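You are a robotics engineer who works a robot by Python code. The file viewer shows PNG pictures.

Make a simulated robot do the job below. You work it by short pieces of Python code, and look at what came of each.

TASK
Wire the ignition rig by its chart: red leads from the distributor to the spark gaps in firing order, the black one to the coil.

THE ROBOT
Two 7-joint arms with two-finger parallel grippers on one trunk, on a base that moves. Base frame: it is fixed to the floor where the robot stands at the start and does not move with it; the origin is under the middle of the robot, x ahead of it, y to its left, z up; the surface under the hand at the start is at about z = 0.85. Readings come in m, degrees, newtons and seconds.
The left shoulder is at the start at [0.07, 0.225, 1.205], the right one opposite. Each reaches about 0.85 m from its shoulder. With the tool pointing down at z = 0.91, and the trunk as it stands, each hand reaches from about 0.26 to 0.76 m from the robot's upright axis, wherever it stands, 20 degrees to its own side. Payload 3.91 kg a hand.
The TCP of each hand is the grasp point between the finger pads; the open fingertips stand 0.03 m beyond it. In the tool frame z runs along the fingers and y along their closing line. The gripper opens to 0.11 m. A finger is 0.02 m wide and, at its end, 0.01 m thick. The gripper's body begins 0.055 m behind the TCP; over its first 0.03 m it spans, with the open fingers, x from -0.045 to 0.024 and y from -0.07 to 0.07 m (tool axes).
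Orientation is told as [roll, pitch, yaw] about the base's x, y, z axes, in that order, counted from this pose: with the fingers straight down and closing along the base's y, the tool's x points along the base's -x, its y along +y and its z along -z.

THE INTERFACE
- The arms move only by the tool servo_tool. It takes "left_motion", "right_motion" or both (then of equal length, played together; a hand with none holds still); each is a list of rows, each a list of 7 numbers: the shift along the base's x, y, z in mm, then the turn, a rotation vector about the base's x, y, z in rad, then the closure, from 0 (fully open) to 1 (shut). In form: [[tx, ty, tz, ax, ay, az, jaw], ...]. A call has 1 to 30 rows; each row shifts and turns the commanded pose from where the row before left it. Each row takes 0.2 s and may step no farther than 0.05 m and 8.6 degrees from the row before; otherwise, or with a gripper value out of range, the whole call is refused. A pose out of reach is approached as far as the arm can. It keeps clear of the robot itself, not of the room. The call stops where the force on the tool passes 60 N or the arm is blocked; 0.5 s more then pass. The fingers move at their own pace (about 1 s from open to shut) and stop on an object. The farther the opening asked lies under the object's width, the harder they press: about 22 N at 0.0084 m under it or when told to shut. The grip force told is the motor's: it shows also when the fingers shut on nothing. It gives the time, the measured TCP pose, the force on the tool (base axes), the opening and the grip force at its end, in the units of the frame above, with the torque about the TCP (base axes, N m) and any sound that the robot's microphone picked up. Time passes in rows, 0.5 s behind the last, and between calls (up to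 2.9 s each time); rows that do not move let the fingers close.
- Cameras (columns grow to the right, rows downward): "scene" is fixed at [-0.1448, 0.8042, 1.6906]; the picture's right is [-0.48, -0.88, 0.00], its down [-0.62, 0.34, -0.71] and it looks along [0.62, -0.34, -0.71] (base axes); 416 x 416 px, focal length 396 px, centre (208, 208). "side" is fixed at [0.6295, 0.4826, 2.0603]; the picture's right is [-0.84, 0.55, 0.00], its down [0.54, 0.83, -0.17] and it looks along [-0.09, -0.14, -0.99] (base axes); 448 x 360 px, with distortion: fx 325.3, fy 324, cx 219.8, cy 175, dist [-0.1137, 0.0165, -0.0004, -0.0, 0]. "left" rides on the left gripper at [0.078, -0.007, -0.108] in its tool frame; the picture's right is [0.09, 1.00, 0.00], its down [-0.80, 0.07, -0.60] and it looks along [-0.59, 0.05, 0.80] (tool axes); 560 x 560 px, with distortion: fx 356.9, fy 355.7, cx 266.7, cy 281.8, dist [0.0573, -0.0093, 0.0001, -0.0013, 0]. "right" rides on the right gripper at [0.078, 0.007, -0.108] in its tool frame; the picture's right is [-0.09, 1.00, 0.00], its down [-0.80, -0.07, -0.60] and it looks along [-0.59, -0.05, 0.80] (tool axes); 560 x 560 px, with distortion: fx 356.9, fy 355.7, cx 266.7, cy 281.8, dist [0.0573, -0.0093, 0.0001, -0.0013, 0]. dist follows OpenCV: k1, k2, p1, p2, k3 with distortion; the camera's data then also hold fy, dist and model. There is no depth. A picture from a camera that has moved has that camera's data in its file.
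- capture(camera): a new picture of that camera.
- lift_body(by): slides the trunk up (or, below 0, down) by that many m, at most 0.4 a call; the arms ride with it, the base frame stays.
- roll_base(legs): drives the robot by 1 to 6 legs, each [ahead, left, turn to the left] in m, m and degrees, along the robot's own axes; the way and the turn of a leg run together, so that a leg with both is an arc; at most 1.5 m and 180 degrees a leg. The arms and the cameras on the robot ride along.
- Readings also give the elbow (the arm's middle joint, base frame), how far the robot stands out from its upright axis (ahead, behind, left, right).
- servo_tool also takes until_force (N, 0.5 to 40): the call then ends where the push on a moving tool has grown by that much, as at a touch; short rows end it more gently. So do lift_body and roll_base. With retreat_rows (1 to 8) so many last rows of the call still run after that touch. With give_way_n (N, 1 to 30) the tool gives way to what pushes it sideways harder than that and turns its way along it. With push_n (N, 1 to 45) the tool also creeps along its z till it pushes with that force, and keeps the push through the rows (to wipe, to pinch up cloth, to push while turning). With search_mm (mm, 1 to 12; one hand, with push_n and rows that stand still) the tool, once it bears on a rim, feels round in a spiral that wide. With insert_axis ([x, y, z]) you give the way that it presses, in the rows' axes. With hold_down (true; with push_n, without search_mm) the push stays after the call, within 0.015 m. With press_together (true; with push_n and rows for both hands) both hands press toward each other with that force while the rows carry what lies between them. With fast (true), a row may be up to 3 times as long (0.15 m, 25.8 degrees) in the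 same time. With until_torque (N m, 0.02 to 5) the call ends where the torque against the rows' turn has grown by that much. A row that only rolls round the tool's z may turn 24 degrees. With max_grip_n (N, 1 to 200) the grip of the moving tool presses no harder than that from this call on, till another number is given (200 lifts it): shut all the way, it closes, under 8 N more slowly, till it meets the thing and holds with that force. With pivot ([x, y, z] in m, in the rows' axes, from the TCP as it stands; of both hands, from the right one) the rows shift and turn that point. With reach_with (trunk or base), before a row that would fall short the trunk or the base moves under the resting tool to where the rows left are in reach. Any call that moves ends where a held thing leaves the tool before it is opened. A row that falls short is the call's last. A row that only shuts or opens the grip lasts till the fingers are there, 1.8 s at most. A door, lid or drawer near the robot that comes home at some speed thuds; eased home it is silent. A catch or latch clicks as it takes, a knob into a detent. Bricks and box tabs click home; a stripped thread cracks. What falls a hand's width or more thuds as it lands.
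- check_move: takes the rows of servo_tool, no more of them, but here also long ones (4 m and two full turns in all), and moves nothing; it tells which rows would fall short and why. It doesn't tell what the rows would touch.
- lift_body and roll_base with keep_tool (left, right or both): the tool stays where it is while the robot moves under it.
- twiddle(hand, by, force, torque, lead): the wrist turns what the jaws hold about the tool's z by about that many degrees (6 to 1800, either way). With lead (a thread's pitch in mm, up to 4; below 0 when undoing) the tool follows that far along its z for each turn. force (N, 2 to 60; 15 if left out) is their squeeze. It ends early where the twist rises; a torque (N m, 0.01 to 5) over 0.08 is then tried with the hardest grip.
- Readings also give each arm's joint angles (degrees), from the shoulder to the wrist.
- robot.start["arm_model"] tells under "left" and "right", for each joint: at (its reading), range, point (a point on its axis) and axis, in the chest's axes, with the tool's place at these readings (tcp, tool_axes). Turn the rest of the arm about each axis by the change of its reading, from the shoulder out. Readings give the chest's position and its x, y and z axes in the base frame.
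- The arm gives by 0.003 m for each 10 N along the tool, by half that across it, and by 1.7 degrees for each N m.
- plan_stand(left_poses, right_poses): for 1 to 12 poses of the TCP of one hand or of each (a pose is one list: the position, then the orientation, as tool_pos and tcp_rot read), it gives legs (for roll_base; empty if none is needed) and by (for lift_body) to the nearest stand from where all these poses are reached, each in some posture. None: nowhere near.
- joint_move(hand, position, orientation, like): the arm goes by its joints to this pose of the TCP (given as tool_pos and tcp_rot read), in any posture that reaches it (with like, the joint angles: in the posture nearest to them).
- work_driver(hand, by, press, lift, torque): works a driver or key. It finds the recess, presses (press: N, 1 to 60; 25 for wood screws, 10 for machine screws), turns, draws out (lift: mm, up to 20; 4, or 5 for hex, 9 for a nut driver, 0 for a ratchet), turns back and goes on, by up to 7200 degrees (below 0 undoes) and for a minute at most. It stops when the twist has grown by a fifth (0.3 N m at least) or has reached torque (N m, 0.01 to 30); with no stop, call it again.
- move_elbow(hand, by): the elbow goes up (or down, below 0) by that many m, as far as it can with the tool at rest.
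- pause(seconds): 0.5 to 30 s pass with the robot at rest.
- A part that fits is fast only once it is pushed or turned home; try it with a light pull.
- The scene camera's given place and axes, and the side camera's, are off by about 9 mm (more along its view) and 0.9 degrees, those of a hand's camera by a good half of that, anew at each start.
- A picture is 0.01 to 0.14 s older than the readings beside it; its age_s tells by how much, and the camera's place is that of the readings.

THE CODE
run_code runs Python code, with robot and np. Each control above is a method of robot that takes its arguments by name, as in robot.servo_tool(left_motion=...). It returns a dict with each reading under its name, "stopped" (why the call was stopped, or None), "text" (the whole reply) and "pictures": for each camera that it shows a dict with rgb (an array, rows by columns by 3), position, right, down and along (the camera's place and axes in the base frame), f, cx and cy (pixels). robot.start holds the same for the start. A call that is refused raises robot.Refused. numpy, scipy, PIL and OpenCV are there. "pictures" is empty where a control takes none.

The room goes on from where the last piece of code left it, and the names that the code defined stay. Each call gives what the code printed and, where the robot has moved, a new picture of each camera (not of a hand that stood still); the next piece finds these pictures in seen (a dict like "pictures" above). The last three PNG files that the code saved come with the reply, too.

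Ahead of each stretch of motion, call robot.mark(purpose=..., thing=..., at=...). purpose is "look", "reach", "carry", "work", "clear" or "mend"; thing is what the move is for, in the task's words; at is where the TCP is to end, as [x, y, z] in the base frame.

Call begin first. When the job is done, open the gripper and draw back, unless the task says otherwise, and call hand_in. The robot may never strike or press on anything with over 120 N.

Request:
begin()

```text
The code runs in /workdir/runs/start0.
clock: 0.0
left_tool_pos: [0.4281, 0.3681, 1.1976]
left_tcp_rot: [0.0, 0.2, 0.0]
left_wrist_force: [0.8, 0.6, -0.8]
left_torque: [-0.03, -0.01, -0.01]
left_finger_gap: 0.11
left_grip_force: 0.0
left_joint angles: [-9.0, 142.2, 19.5, 98.8, -83.9, 51.2, 115.6]
left_elbow: [0.1269, 0.401, 1.4389]
right_tool_pos: [0.3735, -0.0487, 1.1251]
right_tcp_rot: [-0.1, 0.1, 0.1]
right_wrist_force: [-0.2, -0.1, 0.3]
right_torque: [0.01, 0.02, -0.01]
right_finger_gap: 0.11
right_grip_force: 0.0
right_joint angles: [153.3, 19.2, -120.8, 118.0, -55.0, 48.9, -172.1]
right_elbow: [0.2082, -0.3084, 1.4578]
trunk travel left (down, up): [-0.7, 0.24]
robot x, y, heading: [-0.0019, -0.001, 0.0]
stands out: [0.477, 0.265, 0.483, 0.377]
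chest position: [0.0036, 0.0011, 1.2038]
chest axes: [[1.0, 0.0, -0.0032], [0.0, 1.0, -0.0011], [0.0032, 0.0011, 1.0]]
at 0 s; pictures: scene, right, left, side
```

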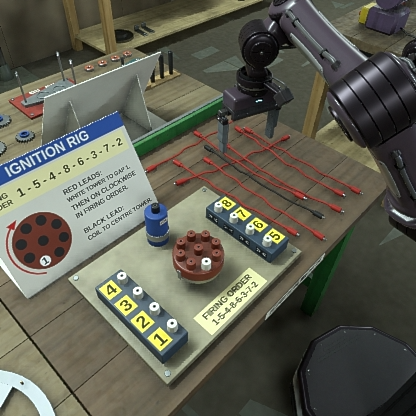

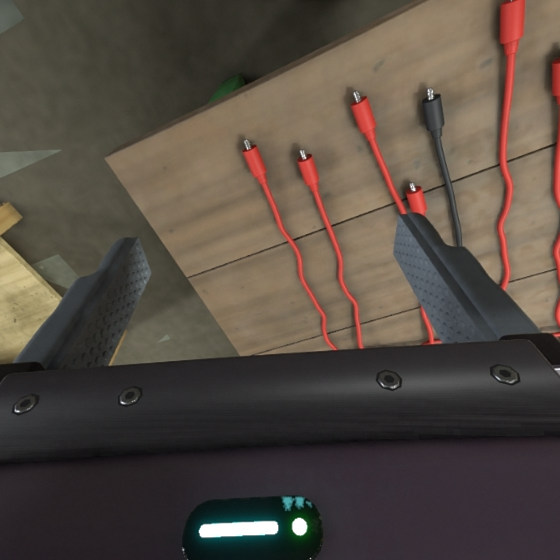

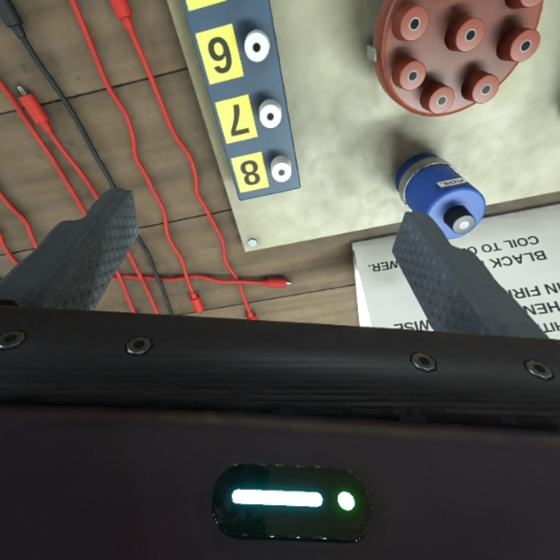

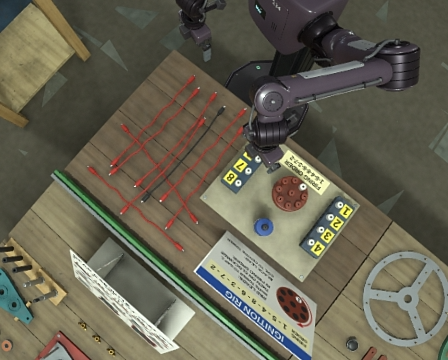

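```python
import numpy as np, cv2
from PIL import Image
S=robot.start
print(S.keys())
for k,v in S['pictures'].items():
    print(k,{a:(b if a!='rgb' else b.shape) for a,b in v.items()})
print(S['arm_model'])
def save(p,name,box=None,sc=3):
    im=Image.fromarray(p['rgb'] if isinstance(p,dict) else p)
    if box: im=im.crop(box)
    im=im.resize((int(im.width*sc),int(im.height*sc)),Image.LANCZOS); im.save(name)
save(S['pictures']['scene'],'scene.png',None,3)
save(S['pictures']['side'],'side.png',(40,30,380,340),4)
```

```text
dict_keys(['stopped', 'text', 'clock', 'left_tool_pos', 'left_tcp_rot', 'left_wrist_force', 'left_torque', 'left_finger_gap', 'left_grip_force', 'left_joint angles', 'left_elbow', 'right_tool_pos', 'right_tcp_rot', 'right_wrist_force', 'right_torque', 'right_finger_gap', 'right_grip_force', 'right_joint angles', 'right_elbow', 'trunk travel left (down, up)', 'robot x, y, heading', 'stands out', 'chest position', 'chest axes', 'pictures', 'arm_model'])
scene {'position': array([-0.1448,  0.8042,  1.6906]), 'right': array([-0.4829, -0.8756,  0.    ]), 'down': array([-0.6191,  0.3415, -0.7072]), 'along': array([ 0.6192, -0.3415, -0.707 ]), 'f': 396.5, 'cx': 208.0, 'cy': 208.0, 'age_s': 0.037, 'rgb': (416, 416, 3)}
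right {'position': array([ 0.2941, -0.0421,  1.2346]), 'right': array([ 0.0884,  0.9961, -0.0021]), 'down': array([ 0.802 , -0.0698,  0.5933]), 'along': array([ 0.5908, -0.0542, -0.8051]), 'f': 356.9, 'cx': 266.7, 'cy': 281.8, 'fy': 355.7, 'dist': array([ 0.0573, -0.0093,  0.0001, -0.0013,  0.    ]), 'model': 'radial', 'age_s': 0.019, 'rgb': (560, 560, 3)}
left {'position': array([0.3495, 0.3605, 1.3055]), 'right': array([-0.088 ,  0.9961, -0.0011]), 'down': array([0.8021, 0.0715, 0.5929]), 'along': array([ 0.5906,  0.0512, -0.8053]), 'f': 356.9, 'cx': 266.7, 'cy': 281.8, 'fy': 355.7, 'dist': array([ 0.0573, -0.0093,  0.0001, -0.0013,  0.    ]), 'model': 'radial', 'age_s': 0.015, 'rgb': (560, 560, 3)}
side {'position': array([0.6295, 0.4826, 2.0603]), 'right': array([-0.8382,  0.5454,  0.    ]), 'down': array([ 0.5377,  0.8264, -0.167 ]), 'along': array([-0.0911, -0.14  , -0.986 ]), 'f': 325.3, 'cx': 219.8, 'cy': 175.0, 'fy': 324.0, 'dist': array([-0.1137,  0.0165, -0.0004, -0.    ,  0.    ]), 'model': 'radial', 'age_s': 0.033, 'rgb': (360, 448, 3)}
{'left': {'at': [-9.01, 142.22, 19.53, 98.78, -83.86, 51.18, 115.6], 'range': [[-66.0, 170.0], [-23.0, 147.0], [-147.0, 147.0], [2.0, 144.0], [-84.0, 84.0], [-115.0, 115.0], [-172.0, 172.0]], 'point': [[0.0662, 0.1536, 0.0006], [0.0662, 0.2236, 0.0007], [0.0771, 0.2787, 0.071], [0.1218, 0.4019, 0.2363], [0.3931, 0.3121, 0.2341], [0.4186, 0.3649, 0.1873], [0.4189, 0.365, 0.1323]], 'axis': [[0.0, -1.0, -0.0011], [0.9881, 0.0002, -0.1536], [-0.1214, -0.6118, -0.7816], [0.2416, 0.7456, -0.6211], [-0.2668, -0.5643, -0.7812], [-0.9018, 0.4322, -0.0042], [-0.0053, -0.0013, 1.0]], 'slides': [False, False, False, False, False, False, False], 'tcp': [0.4196, 0.3651, -0.0027], 'tool_axes': [[-1.0, 0.0001, -0.0053], [0.0001, 1.0, 0.0013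], [0.0053, 0.0013, -1.0]]}, 'right': {'at': [153.27, 19.23, -120.77, 118.0, -55.03, 48.92, -172.12], 'range': [[-66.0, 170.0], [-23.0, 147.0], [-147.0, 147.0], [2.0, 144.0], [-84.0, 84.0], [-115.0, 115.0], [-172.0, 172.0]], 'point': [[0.0662, -0.1564, 0.0002], [0.0662, -0.2264, 0.0001], [0.1042, -0.2561, 0.0761], [0.2044, -0.3093, 0.2539], [0.3079, -0.0591, 0.1626], [0.3642, -0.0513, 0.1136], [0.3645, -0.0513, 0.0586]], 'axis': [[0.0, -1.0, -0.0011], [0.8946, 0.0005, -0.4469], [0.4219, -0.3304, 0.8443], [-0.6934, 0.4824, 0.5353], [0.6468, 0.0892, 0.7574], [-0.1371, 0.9906, 0.0005], [0.0055, 0.0012, -1.0]], 'slides': [False, False, False, False, False, False, False], 'tcp': [0.3652, -0.0511, -0.0764], 'tool_axes': [[-1.0, 0.0, -0.0055], [0.0, 1.0, 0.0012], [0.0055, 0.0012, -1.0]]}}
at 0 s; pictures: scene.png, side.png
```

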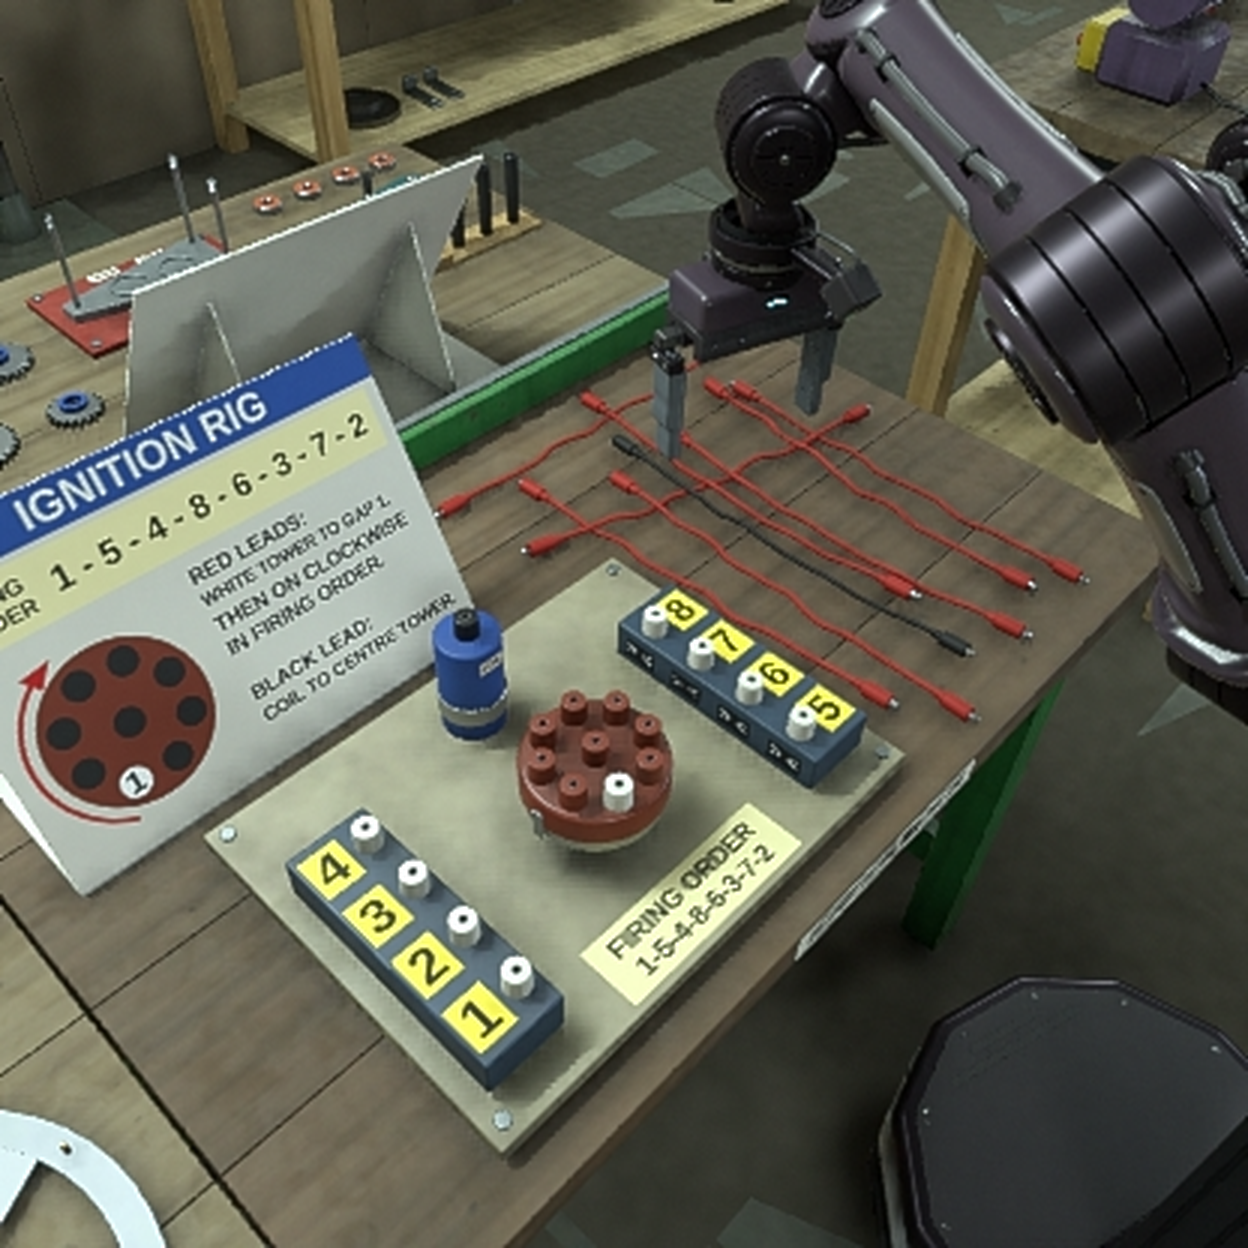

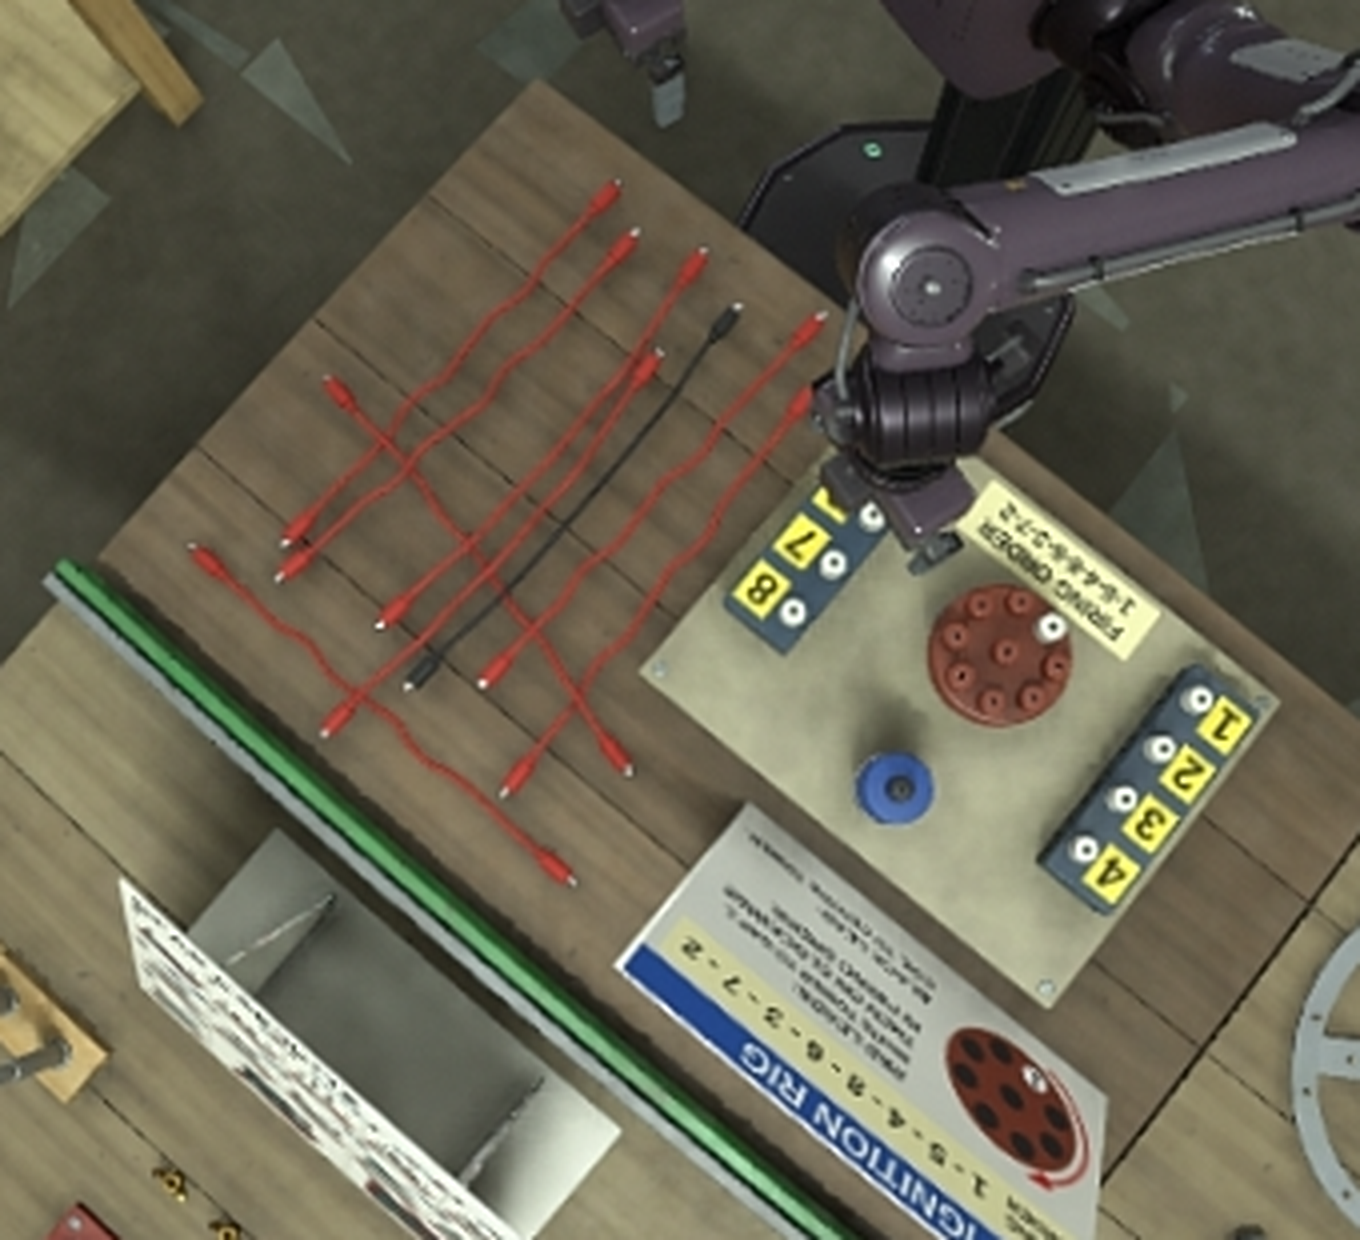

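```python
save(S['pictures']['right'],'r.png',(200,0,560,360),4)
save(S['pictures']['left'],'l.png',(0,0,560,340),2.6)
save(S['pictures']['scene'],'s.png',(80,170,320,390),6)
```

```text
at 0 s; pictures: r.png, l.png, s.png
```

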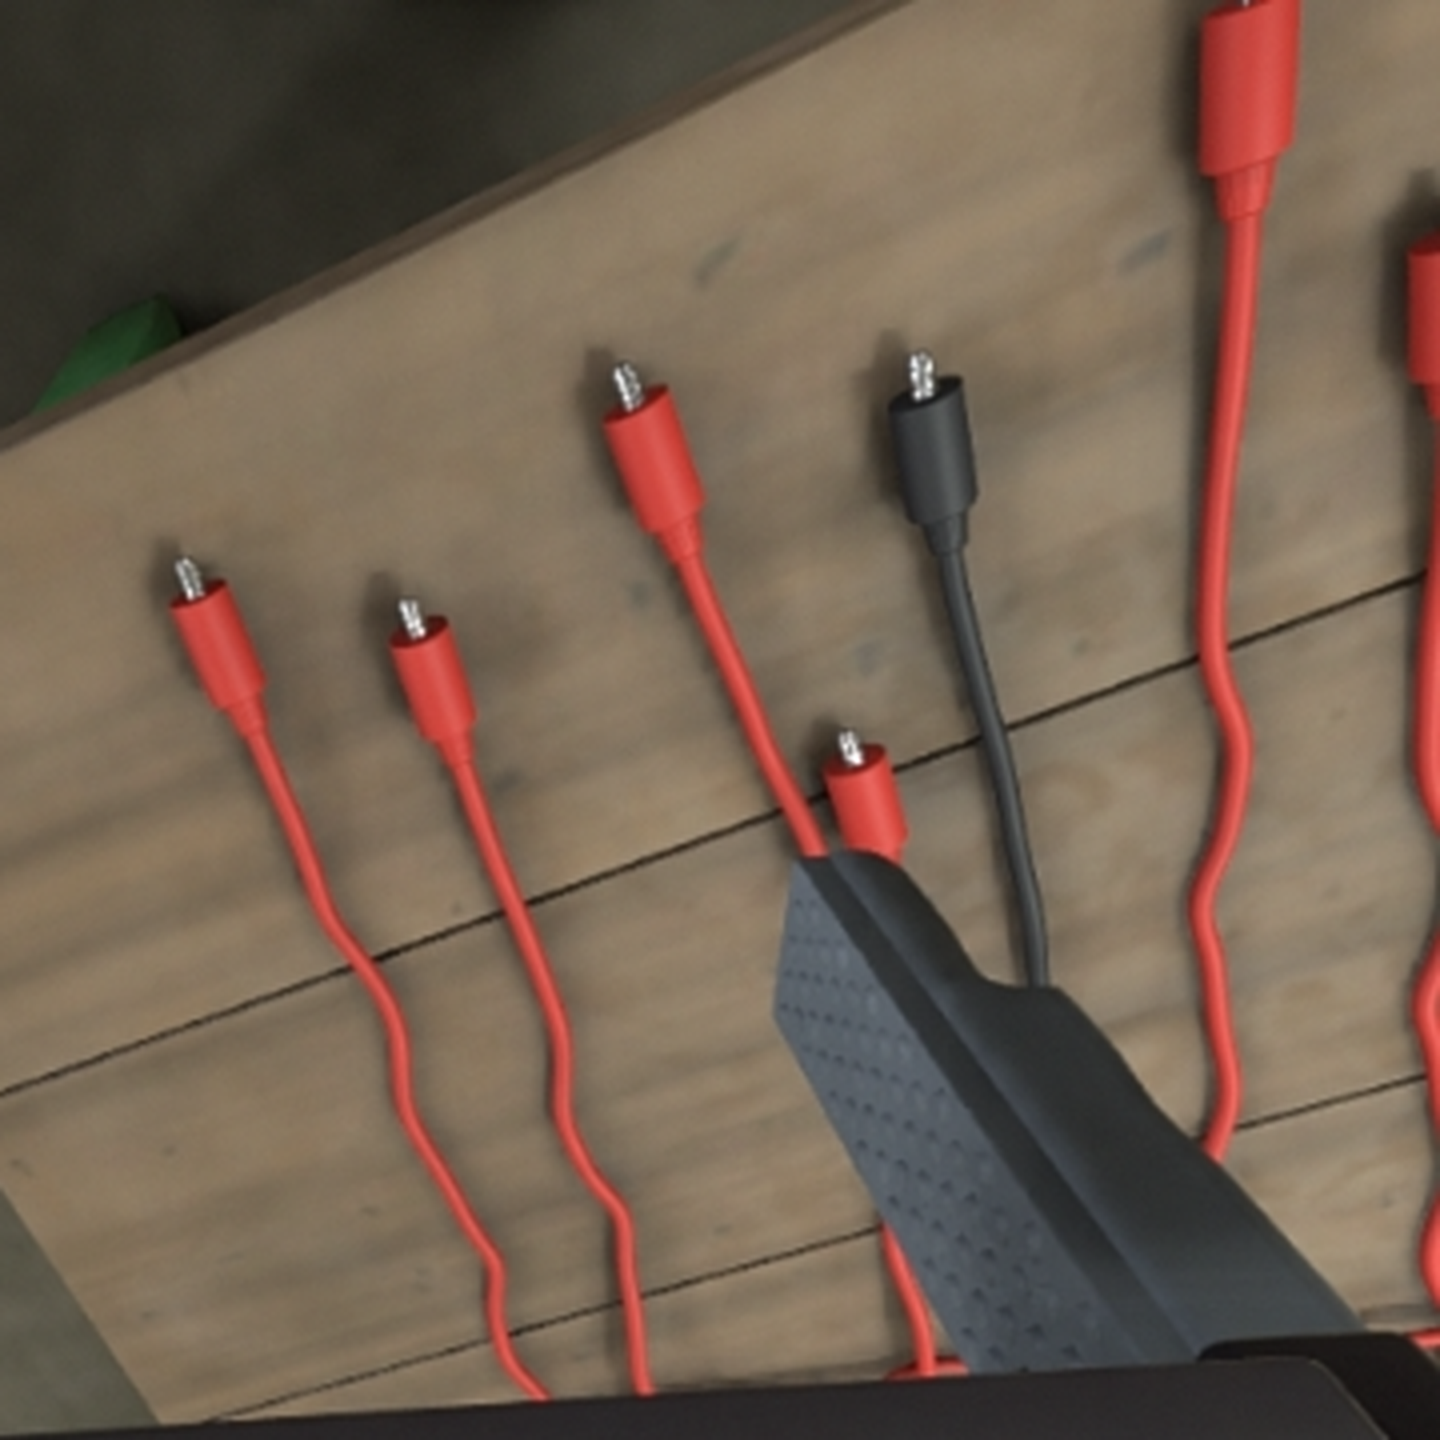

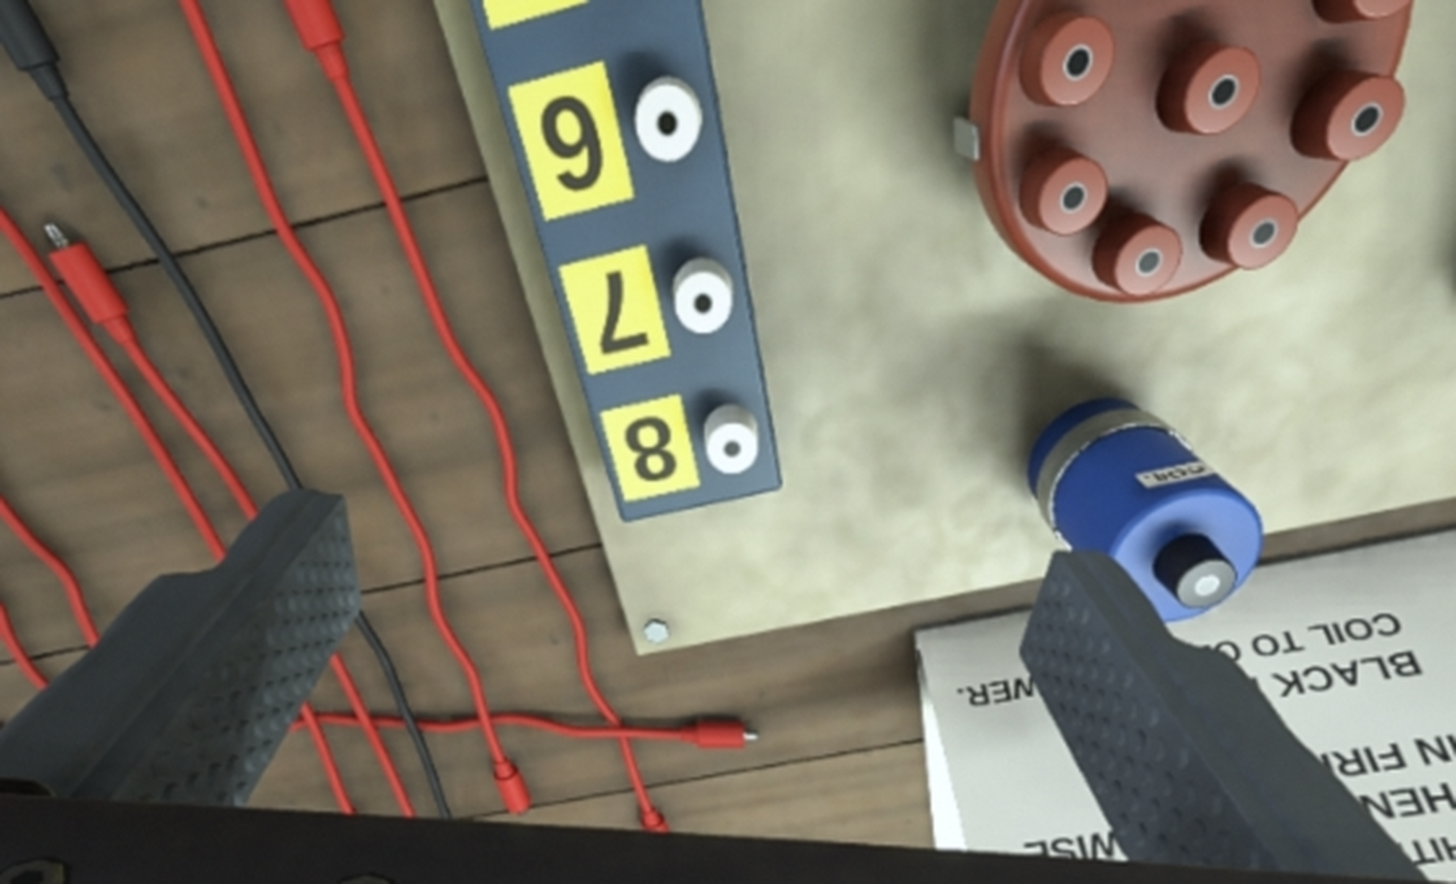

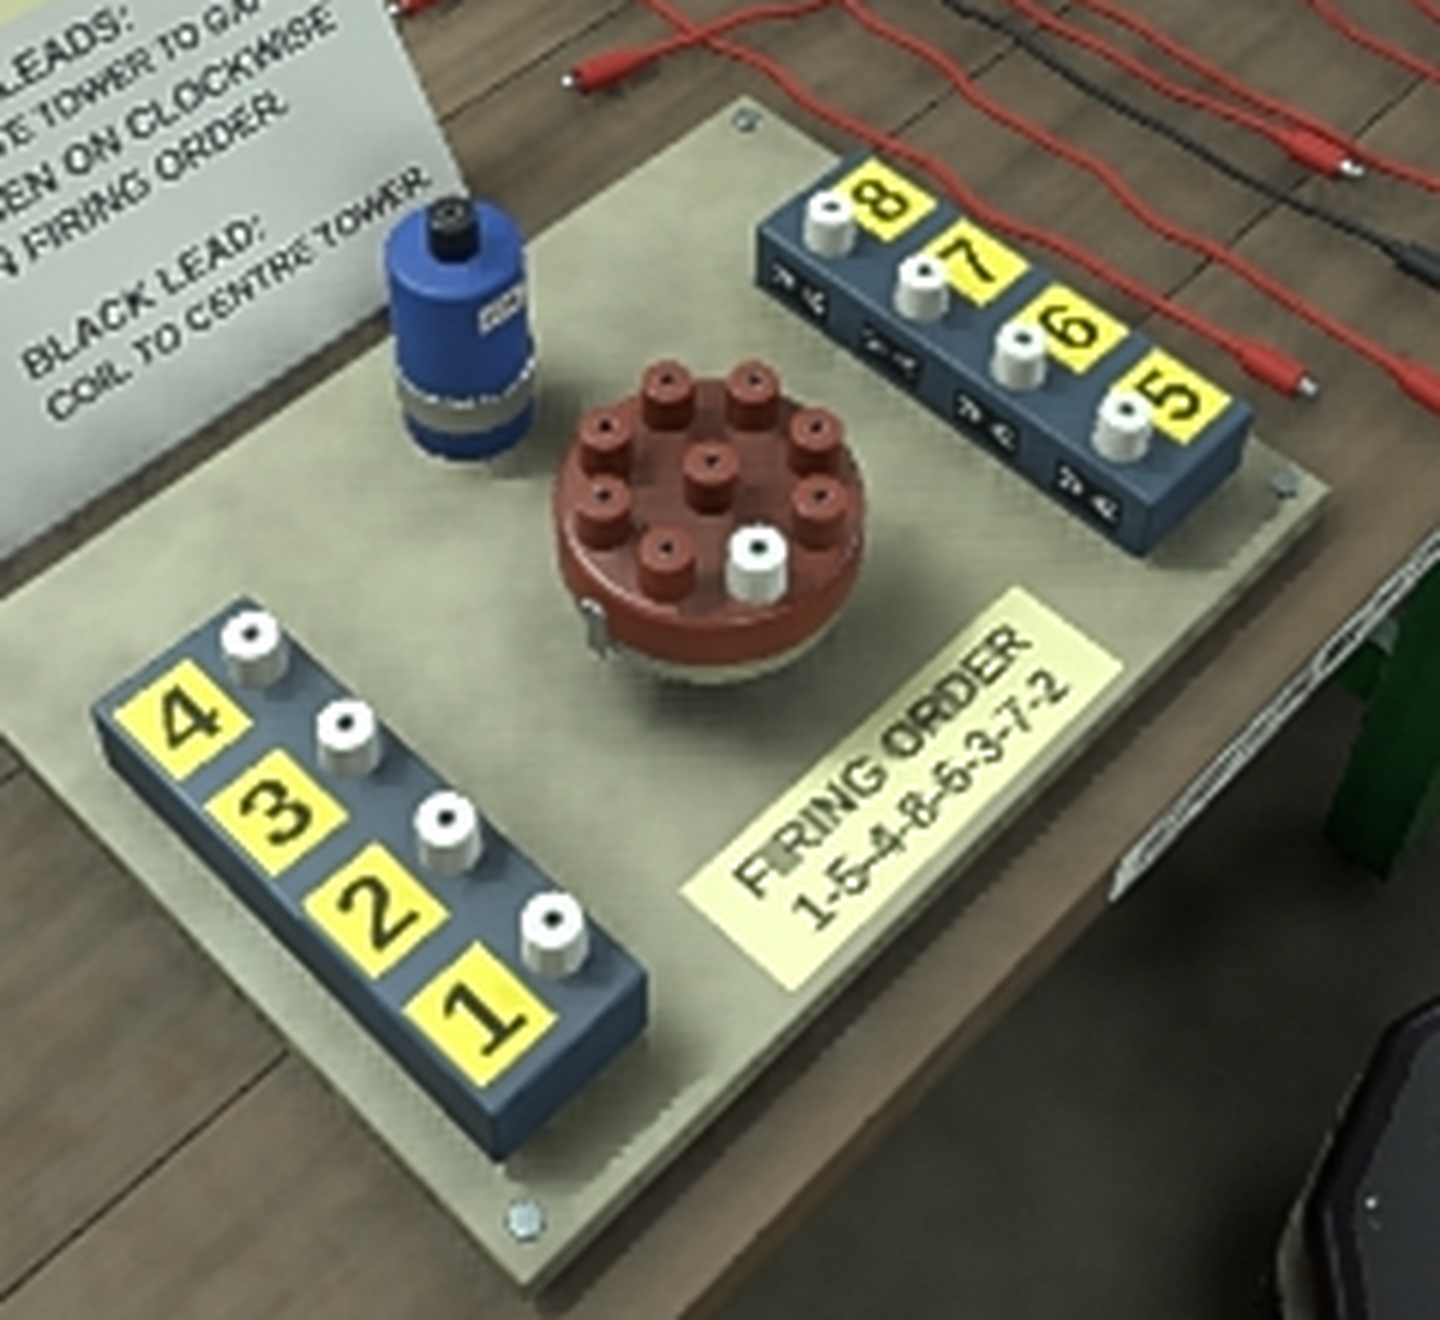

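```python
from scipy.optimize import least_squares
from scipy.spatial.transform import Rotation as Rot
np.set_printoptions(precision=4,suppress=True,linewidth=160)
def camR(p): return np.array([p['right'],p['down'],p['along']]).T
def proj(p,X,d=None):
    X=np.atleast_2d(X); R=camR(p); c=np.array(p['position'])
    if d is not None:
        c=c+R@d[:3]; R=R@Rot.from_rotvec(d[3:6]).as_matrix()
    q=(X-c)@R; x=q[:,0]/q[:,2]; y=q[:,1]/q[:,2]
    if 'dist' in p:
        k1,k2,p1,p2,k3=p['dist']; r2=x*x+y*y; s=1+k1*r2+k2*r2**2+k3*r2**3
        x,y=x*s+2*p1*x*y+p2*(r2+2*x*x), y*s+p1*(r2+2*y*y)+2*p2*x*y
    return np.stack([p['f']*x+p['cx'],p.get('fy',p['f'])*y+p['cy']],1)
def ray(p,uv,d=None):
    R=camR(p); c=np.array(p['position'])
    if d is not None:
        c=c+R@d[:3]; R=R@Rot.from_rotvec(d[3:6]).as_matrix()
    K=np.array([[p['f'],0,p['cx']],[0,p.get('fy',p['f']),p['cy']],[0,0,1]])
    n=cv2.undistortPoints(np.array(uv,float).reshape(1,1,2),K,np.array(p.get('dist',np.zeros(5)),float))[0,0]
    v=R@np.array([n[0],n[1],1.]); return c,v/np.linalg.norm(v)
def onz(p,uv,z,d=None):
    c,v=ray(p,uv,d); return c+v*(z-c[2])/v[2]
P0=S['pictures']
def conv(dd,x0,y0,sc): return {k:(x0+v[0]/sc,y0+v[1]/sc) for k,v in dd.items()}
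ob={}
ob['scene']=conv(dict(g1=(553,918),g2=(446,818),g3=(345,722),g4=(250,634),g5=(1126,409),g6=(1023,339),g7=(925,271),g8=(832,207),
 T0=(759,547),T1=(667,555),T2=(604,496),T3=(605,427),T4=(667,381),T5=(755,381),T6=(816,428),T7=(820,496),C=(711,461),coil=(451,214),b1=(524,1219),b8=(746,120),b5=(1283,485)),80,170,6)
ob['scene'].update(conv(dict(b4=(228,833),An=(1086,579),Bn=(1034,586),Cn=(1030,635),Dn=(918,595),Kn=(971,652),En=(978,717),Fn=(896,704),Gl=(524,552),Gr=(870,408),Hl=(438,515)),0,0,3))
ob['side']=conv(dict(g1=(1200,698),g2=(1162,747),g3=(1125,798),g4=(1086,849),g6=(873,516),g7=(833,563),g8=(793,611),
 T0=(1052,627),T1=(1058,666),T2=(1034,698),T3=(994,701),T4=(962,676),T5=(957,636),T6=(981,605),T7=(1021,601),C=(1008,651),coil=(901,789),b8=(659,669),b4=(1046,987),b1=(1262,702),
 An=(617,183),Bn=(636,232),Cn=(703,251),Dn=(659,352),Kn=(738,306),En=(823,315),Gl=(629,771),Gr=(327,378),Hl=(573,882)),40,30,4)
ob['left']=conv(dict(g6=(667,122),g7=(703,302),g8=(732,448),C=(1222,91),T6=(1078,62),T5=(1072,197),T4=(1149,261),T3=(1263,232),T2=(1366,118),coil=(1206,585),b8=(655,630),Dn=(56,235),Gl=(752,736)),0,0,2.6)
ob['right']=conv(dict(An=(187,575),Bn=(410,615),Cn=(626,380),Dn=(849,745),Kn=(922,370)),200,0,4)
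names=sorted({n for c in ob for n in ob[c] if sum(n in ob[k] for k in ob)>=2})
cams=['scene','side','left','right']
def tri(rs):
    A=sum(np.eye(3)-np.outer(v,v) for c,v in rs); b=sum((np.eye(3)-np.outer(v,v))@c for c,v in rs); return np.linalg.solve(A,b)
X0=np.array([tri([ray(P0[c],ob[c][n]) for c in cams if n in ob[c]]) for n in names])
def res(x):
    D=x[:24].reshape(4,6); X=dict(zip(names,x[24:].reshape(-1,3))); r=[]
    for i,c in enumerate(cams):
        s=(1 if i<2 else .55)
        r+=list(D[i,:3]/(0.006*s))+list(D[i,3:]/(0.009*s))
        for n in ob[c]:
            if n in X: r+=list((proj(P0[c],X[n],D[i])[0]-ob[c][n])/(0.35 if len(n)!=2 or n[0] in 'gTb' else 0.8))
    for grp in (['g%d'%i for i in (1,2,3,4,6,7,8)],['T%d'%i for i in range(8)],['b1','b4','b8'],['An','Bn','Cn','Dn','Kn','En','Gl','Gr','Hl']):
        z=np.array([X[n][2] for n in grp]); r+=list((z-z.mean())/0.0004)
    return np.array(r)
sol=least_squares(res,np.r_[np.zeros(24),X0.ravel()])
DC=dict(zip(cams,sol.x[:24].reshape(4,6))); X=dict(zip(names,sol.x[24:].reshape(-1,3)))
print(sol.cost,DC)
for n,a in zip(names,X0): print(n,a,X[n])
```

```text
21.398295514262152 {'scene': array([ 0.0076,  0.0054, -0.0019, -0.008 ,  0.02  , -0.0214]), 'side': array([ 0.0018, -0.0005,  0.0019, -0.0081, -0.001 , -0.0031]), 'left': array([ 0.0006,  0.0054,  0.0029, -0.0082, -0.0021,  0.0005]), 'right': array([-0.0002, -0.0021, -0.002 ,  0.0023, -0.0003,  0.0012])}
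An [ 0.398  -0.0657  0.8627] [ 0.3912 -0.0719  0.8585]
Bn [ 0.4123 -0.0095  0.8647] [ 0.406  -0.016   0.8585]
C [0.3622 0.5224 0.9767] [0.36   0.5186 0.9637]
Cn [0.3653 0.0408 0.8597] [0.3576 0.0356 0.8585]
Dn [0.4539 0.1057 0.8639] [0.4523 0.1011 0.8585]
En [0.306  0.1693 0.8771] [0.2967 0.1539 0.8585]
Gl [0.6896 0.4308 0.8689] [0.6894 0.4253 0.8585]
Gr [ 0.7359 -0.0349  0.8825] [ 0.735  -0.0544  0.8585]
Hl [0.7844 0.4922 0.8904] [0.7856 0.4827 0.8585]
Kn [0.3704 0.109  0.8625] [0.3627 0.1033 0.8585]
T0 [0.3241 0.531  0.9838] [0.3154 0.5223 0.9636]
T1 [0.3383 0.5615 0.982 ] [0.3291 0.554  0.9634]
T2 [0.3661 0.5669 0.976 ] [0.3637 0.5638 0.9637]
T3 [0.3962 0.5512 0.9757] [0.3945 0.5478 0.9637]
T4 [0.4065 0.519  0.9755] [0.4049 0.5152 0.9636]
T5 [0.3907 0.4882 0.9762] [0.3891 0.4841 0.9636]
T6 [0.3586 0.4781 0.977 ] [0.3562 0.4741 0.9636]
T7 [0.334  0.4988 0.984 ] [0.3256 0.4897 0.9637]
b1 [0.1747 0.7    0.8962] [0.1635 0.6934 0.8692]
b4 [0.4847 0.7959 0.9013] [0.4798 0.7926 0.8692]
b8 [0.6151 0.368  0.8793] [0.6143 0.3621 0.8691]
coil [0.5057 0.568  1.0014] [0.5039 0.5644 0.9934]
g1 [0.2408 0.6556 0.9514] [0.2308 0.6487 0.9286]
g2 [0.2936 0.6718 0.9518] [0.2843 0.6656 0.9286]
g3 [0.3461 0.6888 0.9542] [0.3382 0.6829 0.9287]
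g4 [0.3987 0.7054 0.9546] [0.3916 0.7001 0.9286]
g6 [0.3843 0.3618 0.9459] [0.3825 0.3544 0.9286]
g7 [0.437  0.3777 0.9439] [0.436  0.3714 0.9287]
g8 [0.4901 0.3939 0.9418] [0.4897 0.3883 0.9287]
at 0 s; pictures: none, as the robot has not moved
```

```python
X['g5']=X['g6']-(X['g8']-X['g6'])/2
zp=0.8585
def R_(u,v): return onz(P0['right'],(200+u/4,v/4),zp,DC['right'])
tip=R_(624,363); f0=R_(637,404); b0=R_(675,520); n0=R_(686,556); w1=R_(611,440); w2=R_(672,415)
print('pin',np.linalg.norm(tip-f0),'boot',np.linalg.norm(f0-b0),'neck',np.linalg.norm(b0-n0),'dia',np.linalg.norm(w1-w2))
print('pin w',np.linalg.norm(R_(614,385)-R_(640,378)),'cable',np.linalg.norm(R_(1222,300)-R_(1254,300)))
def topview(p,d,z,x0,x1,y0,y1,res=0.0006):
    xs=np.arange(x1,x0,-res); ys=np.arange(y1,y0,-res)
    G=np.stack(np.meshgrid(xs,ys,indexing='ij'),-1).reshape(-1,2)
    uv=proj(p,np.c_[G,np.full(len(G),z)],d).reshape(len(xs),len(ys),2).astype(np.float32)-0.5
    return cv2.remap(p['rgb'],uv[...,0],uv[...,1],cv2.INTER_CUBIC)
def grid(im,x0,x1,y0,y1,res,step=0.05):
    im=im.copy()
    for x in np.arange(np.ceil(x0/step)*step,x1,step):
        r=int((x1-x)/res); cv2.line(im,(0,r),(12,r),(255,255,0),1); cv2.putText(im,'%.2f'%x,(14,r+4),0,0.4,(255,255,0),1)
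    for y in np.arange(np.ceil(y0/step)*step,y1,step):
        c=int((y1-y)/res); cv2.line(im,(c,0),(c,12),(255,255,0),1); cv2.putText(im,'%.2f'%y,(c-15,24),0,0.4,(255,255,0),1)
    return im
b=(0.1,0.95,-0.25,0.9)
Image.fromarray(grid(topview(P0['side'],DC['side'],0.855,*b,res=0.0008),*b,0.0008)).save('top.png')
b=(0.25,0.92,-0.2,0.55)
Image.fromarray(grid(topview(P0['scene'],DC['scene'],0.855,*b,res=0.0006),*b,0.0006)).save('top2.png')
```

```text
pin 0.009525577275529346 boot 0.028868919971757757 neck 0.009442932796946324 dia 0.014503982392361376
pin w 0.005973948649723222 cable 0.006990598636672961
at 0 s; pictures: top.png, top2.png
```

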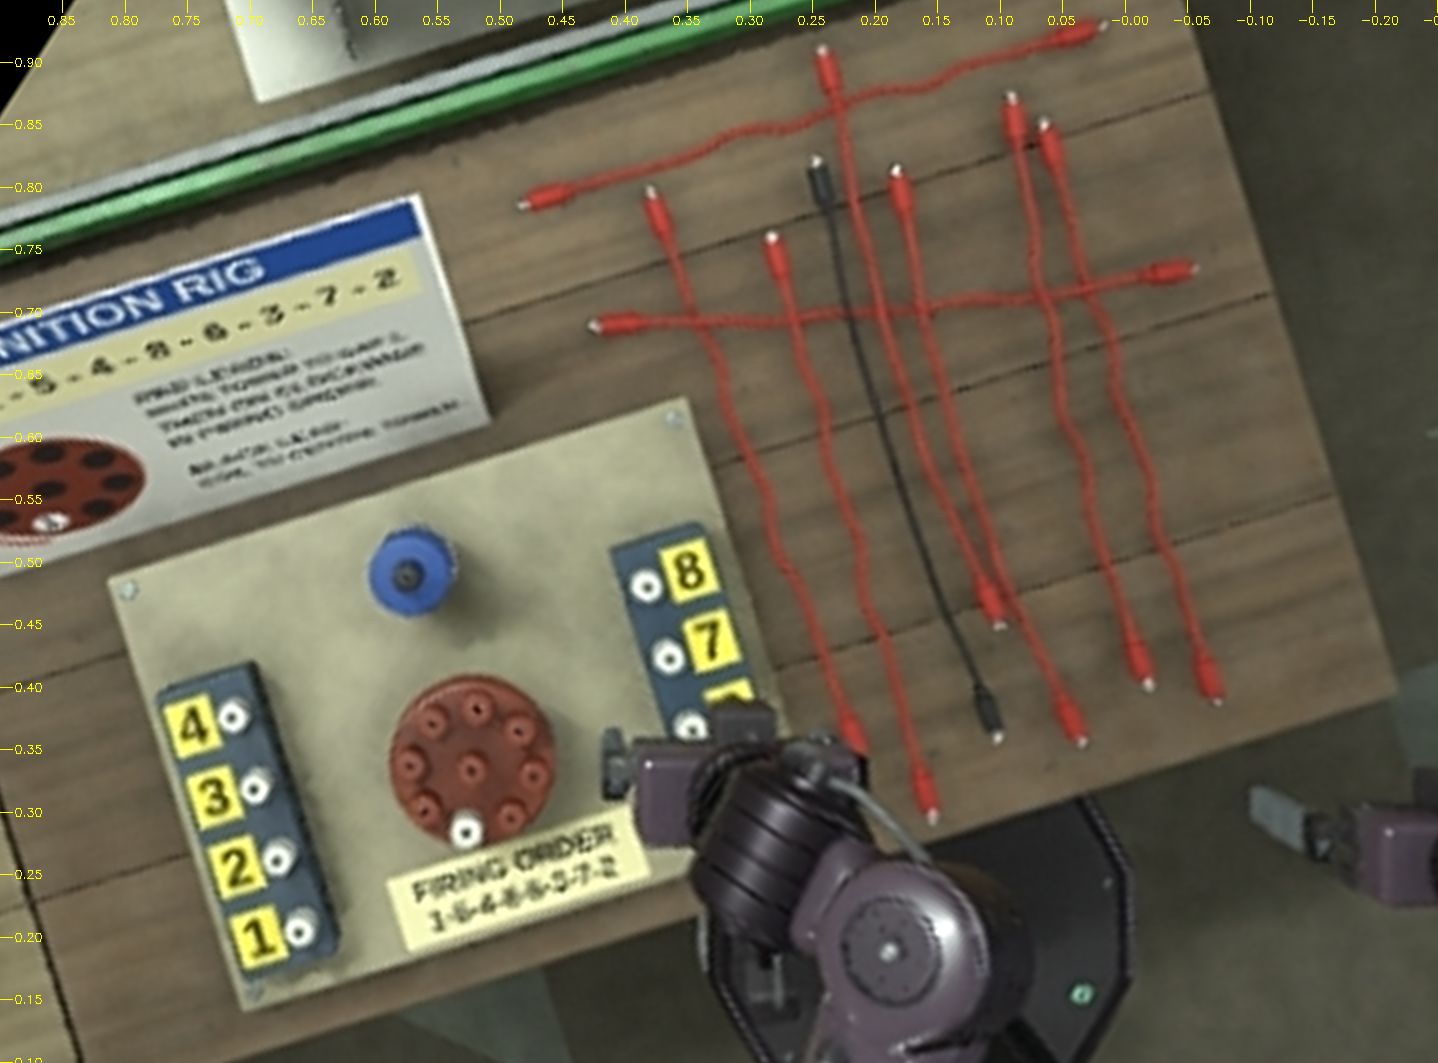

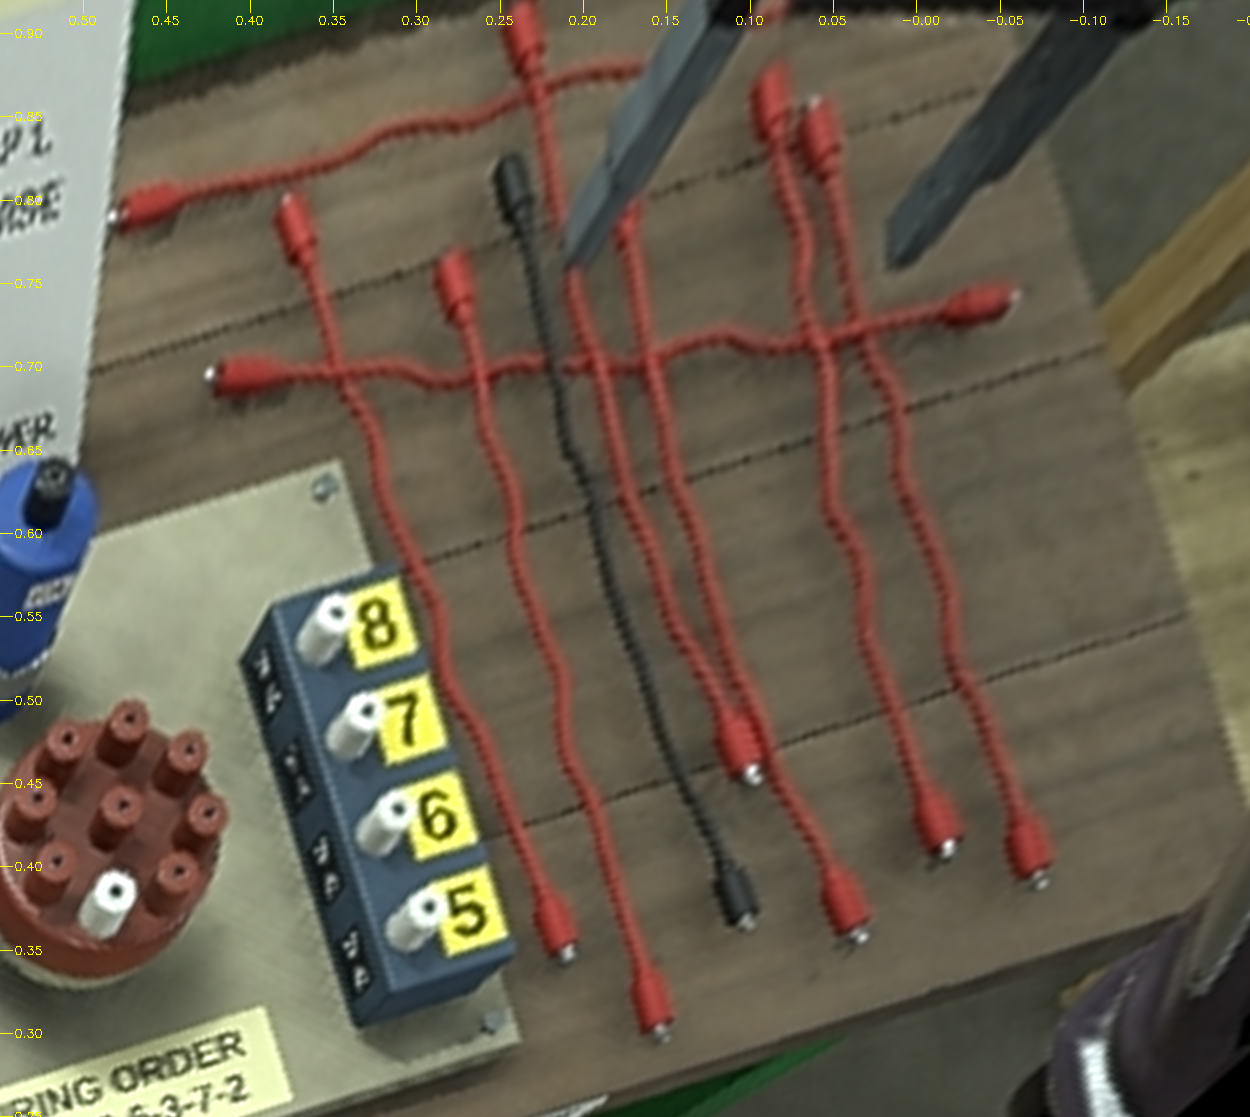

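```python
import time, os
print(os.cpu_count())
AM=S['arm_model']
def rv(v):
    th=np.linalg.norm(v)
    if th<1e-12: return np.eye(3)
    k=v/th; K=np.array([[0,-k[2],k[1]],[k[2],0,-k[0]],[-k[1],k[0],0]])
    return np.eye(3)+np.sin(th)*K+(1-np.cos(th))*K@K
def logR(R): return cv2.Rodrigues(np.ascontiguousarray(R))[0].ravel()
MOD={}
for h in ('left','right'):
    m=AM[h]; ax=np.array(m['axis']); ax/=np.linalg.norm(ax,axis=1)[:,None]
    Rt=np.array(m['tool_axes']).T; U,_,V=np.linalg.svd(Rt)
    MOD[h]=dict(q0=np.radians(m['at']),lim=np.radians(m['range']),pt=np.array(m['point']),ax=ax,tcp=np.array(m['tcp']),R=U@V)
def fk(h,q):
    m=MOD[h]; R=np.eye(3); t=np.zeros(3); pts=np.zeros((7,3)); axs=np.zeros((7,3))
    for i in range(7):
        pts[i]=R@m['pt'][i]+t; axs[i]=R@m['ax'][i]
        Ri=rv(m['ax'][i]*(q[i]-m['q0'][i])); t=t+R@(m['pt'][i]-Ri@m['pt'][i]); R=R@Ri
    return R@m['tcp']+t,R@m['R'],pts,axs
for h in MOD:
    p,R,pts,axs=fk(h,np.zeros(7)); print(h,p,'\n',R,'\n',np.c_[pts,axs])
R0=np.diag([-1.,1,-1])
def rpy2R(r): return Rot.from_euler('xyz',r,degrees=True).as_matrix()@R0
def R2rpy(R): return Rot.from_matrix(R@R0.T).as_euler('xyz',degrees=True)
print(S['text'])
a=Image.fromarray(P0['side']['rgb']).crop((100,110,210,240)).resize((880,1040),Image.BICUBIC); a.save('a.png')
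save(P0['scene'],'b.png',(160,110,310,200),9)
save(P0['left'],'c.png',(90,240,310,330),6)
```

```text
2
left [ 0.0686  0.2244 -0.8494] 
 [[-1.     -0.      0.0029]
 [-0.      1.      0.0011]
 [-0.0029  0.0011 -1.    ]] 
 [[ 0.0662  0.1536  0.0006  0.     -1.     -0.0011]
 [ 0.0662  0.2236  0.0007  1.      0.      0.003 ]
 [ 0.0665  0.2236 -0.0893 -0.0031 -0.001   1.    ]
 [ 0.087   0.2239 -0.2992  0.     -1.     -0.0011]
 [ 0.0679  0.2242 -0.5844  1.      0.      0.0029]
 [ 0.0681  0.2243 -0.6594 -0.     -1.     -0.0011]
 [ 0.0682  0.2243 -0.7144 -0.0029 -0.0011  1.    ]]
right [ 0.0688 -0.2255 -0.8499] 
 [[-1.      0.0002  0.0033]
 [ 0.0002  1.      0.0011]
 [-0.0033  0.0011 -1.    ]] 
 [[ 0.0662 -0.1564  0.0002  0.     -1.     -0.0011]
 [ 0.0662 -0.2264  0.0001 -1.      0.     -0.0032]
 [ 0.0665 -0.2263 -0.0899  0.0033  0.001  -1.    ]
 [ 0.0871 -0.2261 -0.2998 -0.0001 -1.     -0.001 ]
 [ 0.0679 -0.2259 -0.5849 -1.      0.0001 -0.0034]
 [ 0.0682 -0.2258 -0.6599 -0.0002 -1.     -0.001 ]
 [ 0.0684 -0.2256 -0.7149  0.0033  0.0011 -1.    ]]
clock: 0.0
left_tool_pos: [0.4281, 0.3681, 1.1976]
left_tcp_rot: [0.0, 0.2, 0.0]
left_wrist_force: [0.8, 0.6, -0.8]
left_torque: [-0.03, -0.01, -0.01]
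left_finger_gap: 0.11
left_grip_force: 0.0
left_joint angles: [-9.0, 142.2, 19.5, 98.8, -83.9, 51.2, 115.6]
left_elbow: [0.1269, 0.401, 1.4389]
right_tool_pos: [0.3735, -0.0487, 1.1251]
right_tcp_rot: [-0.1, 0.1, 0.1]
right_wrist_force: [-0.2, -0.1, 0.3]
right_torque: [0.01, 0.02, -0.01]
right_finger_gap: 0.11
right_grip_force: 0.0
right_joint angles: [153.3, 19.2, -120.8, 118.0, -55.0, 48.9, -172.1]
right_elbow: [0.2082, -0.3084, 1.4578]
trunk travel left (down, up): [-0.7, 0.24]
robot x, y, heading: [-0.0019, -0.001, 0.0]
stands out: [0.477, 0.265, 0.483, 0.377]
chest position: [0.0036, 0.0011, 1.2038]
chest axes: [[1.0, 0.0, -0.0032], [0.0, 1.0, -0.0011], [0.0032, 0.0011, 1.0]]
at 0 s; pictures: a.png, b.png, c.png
```

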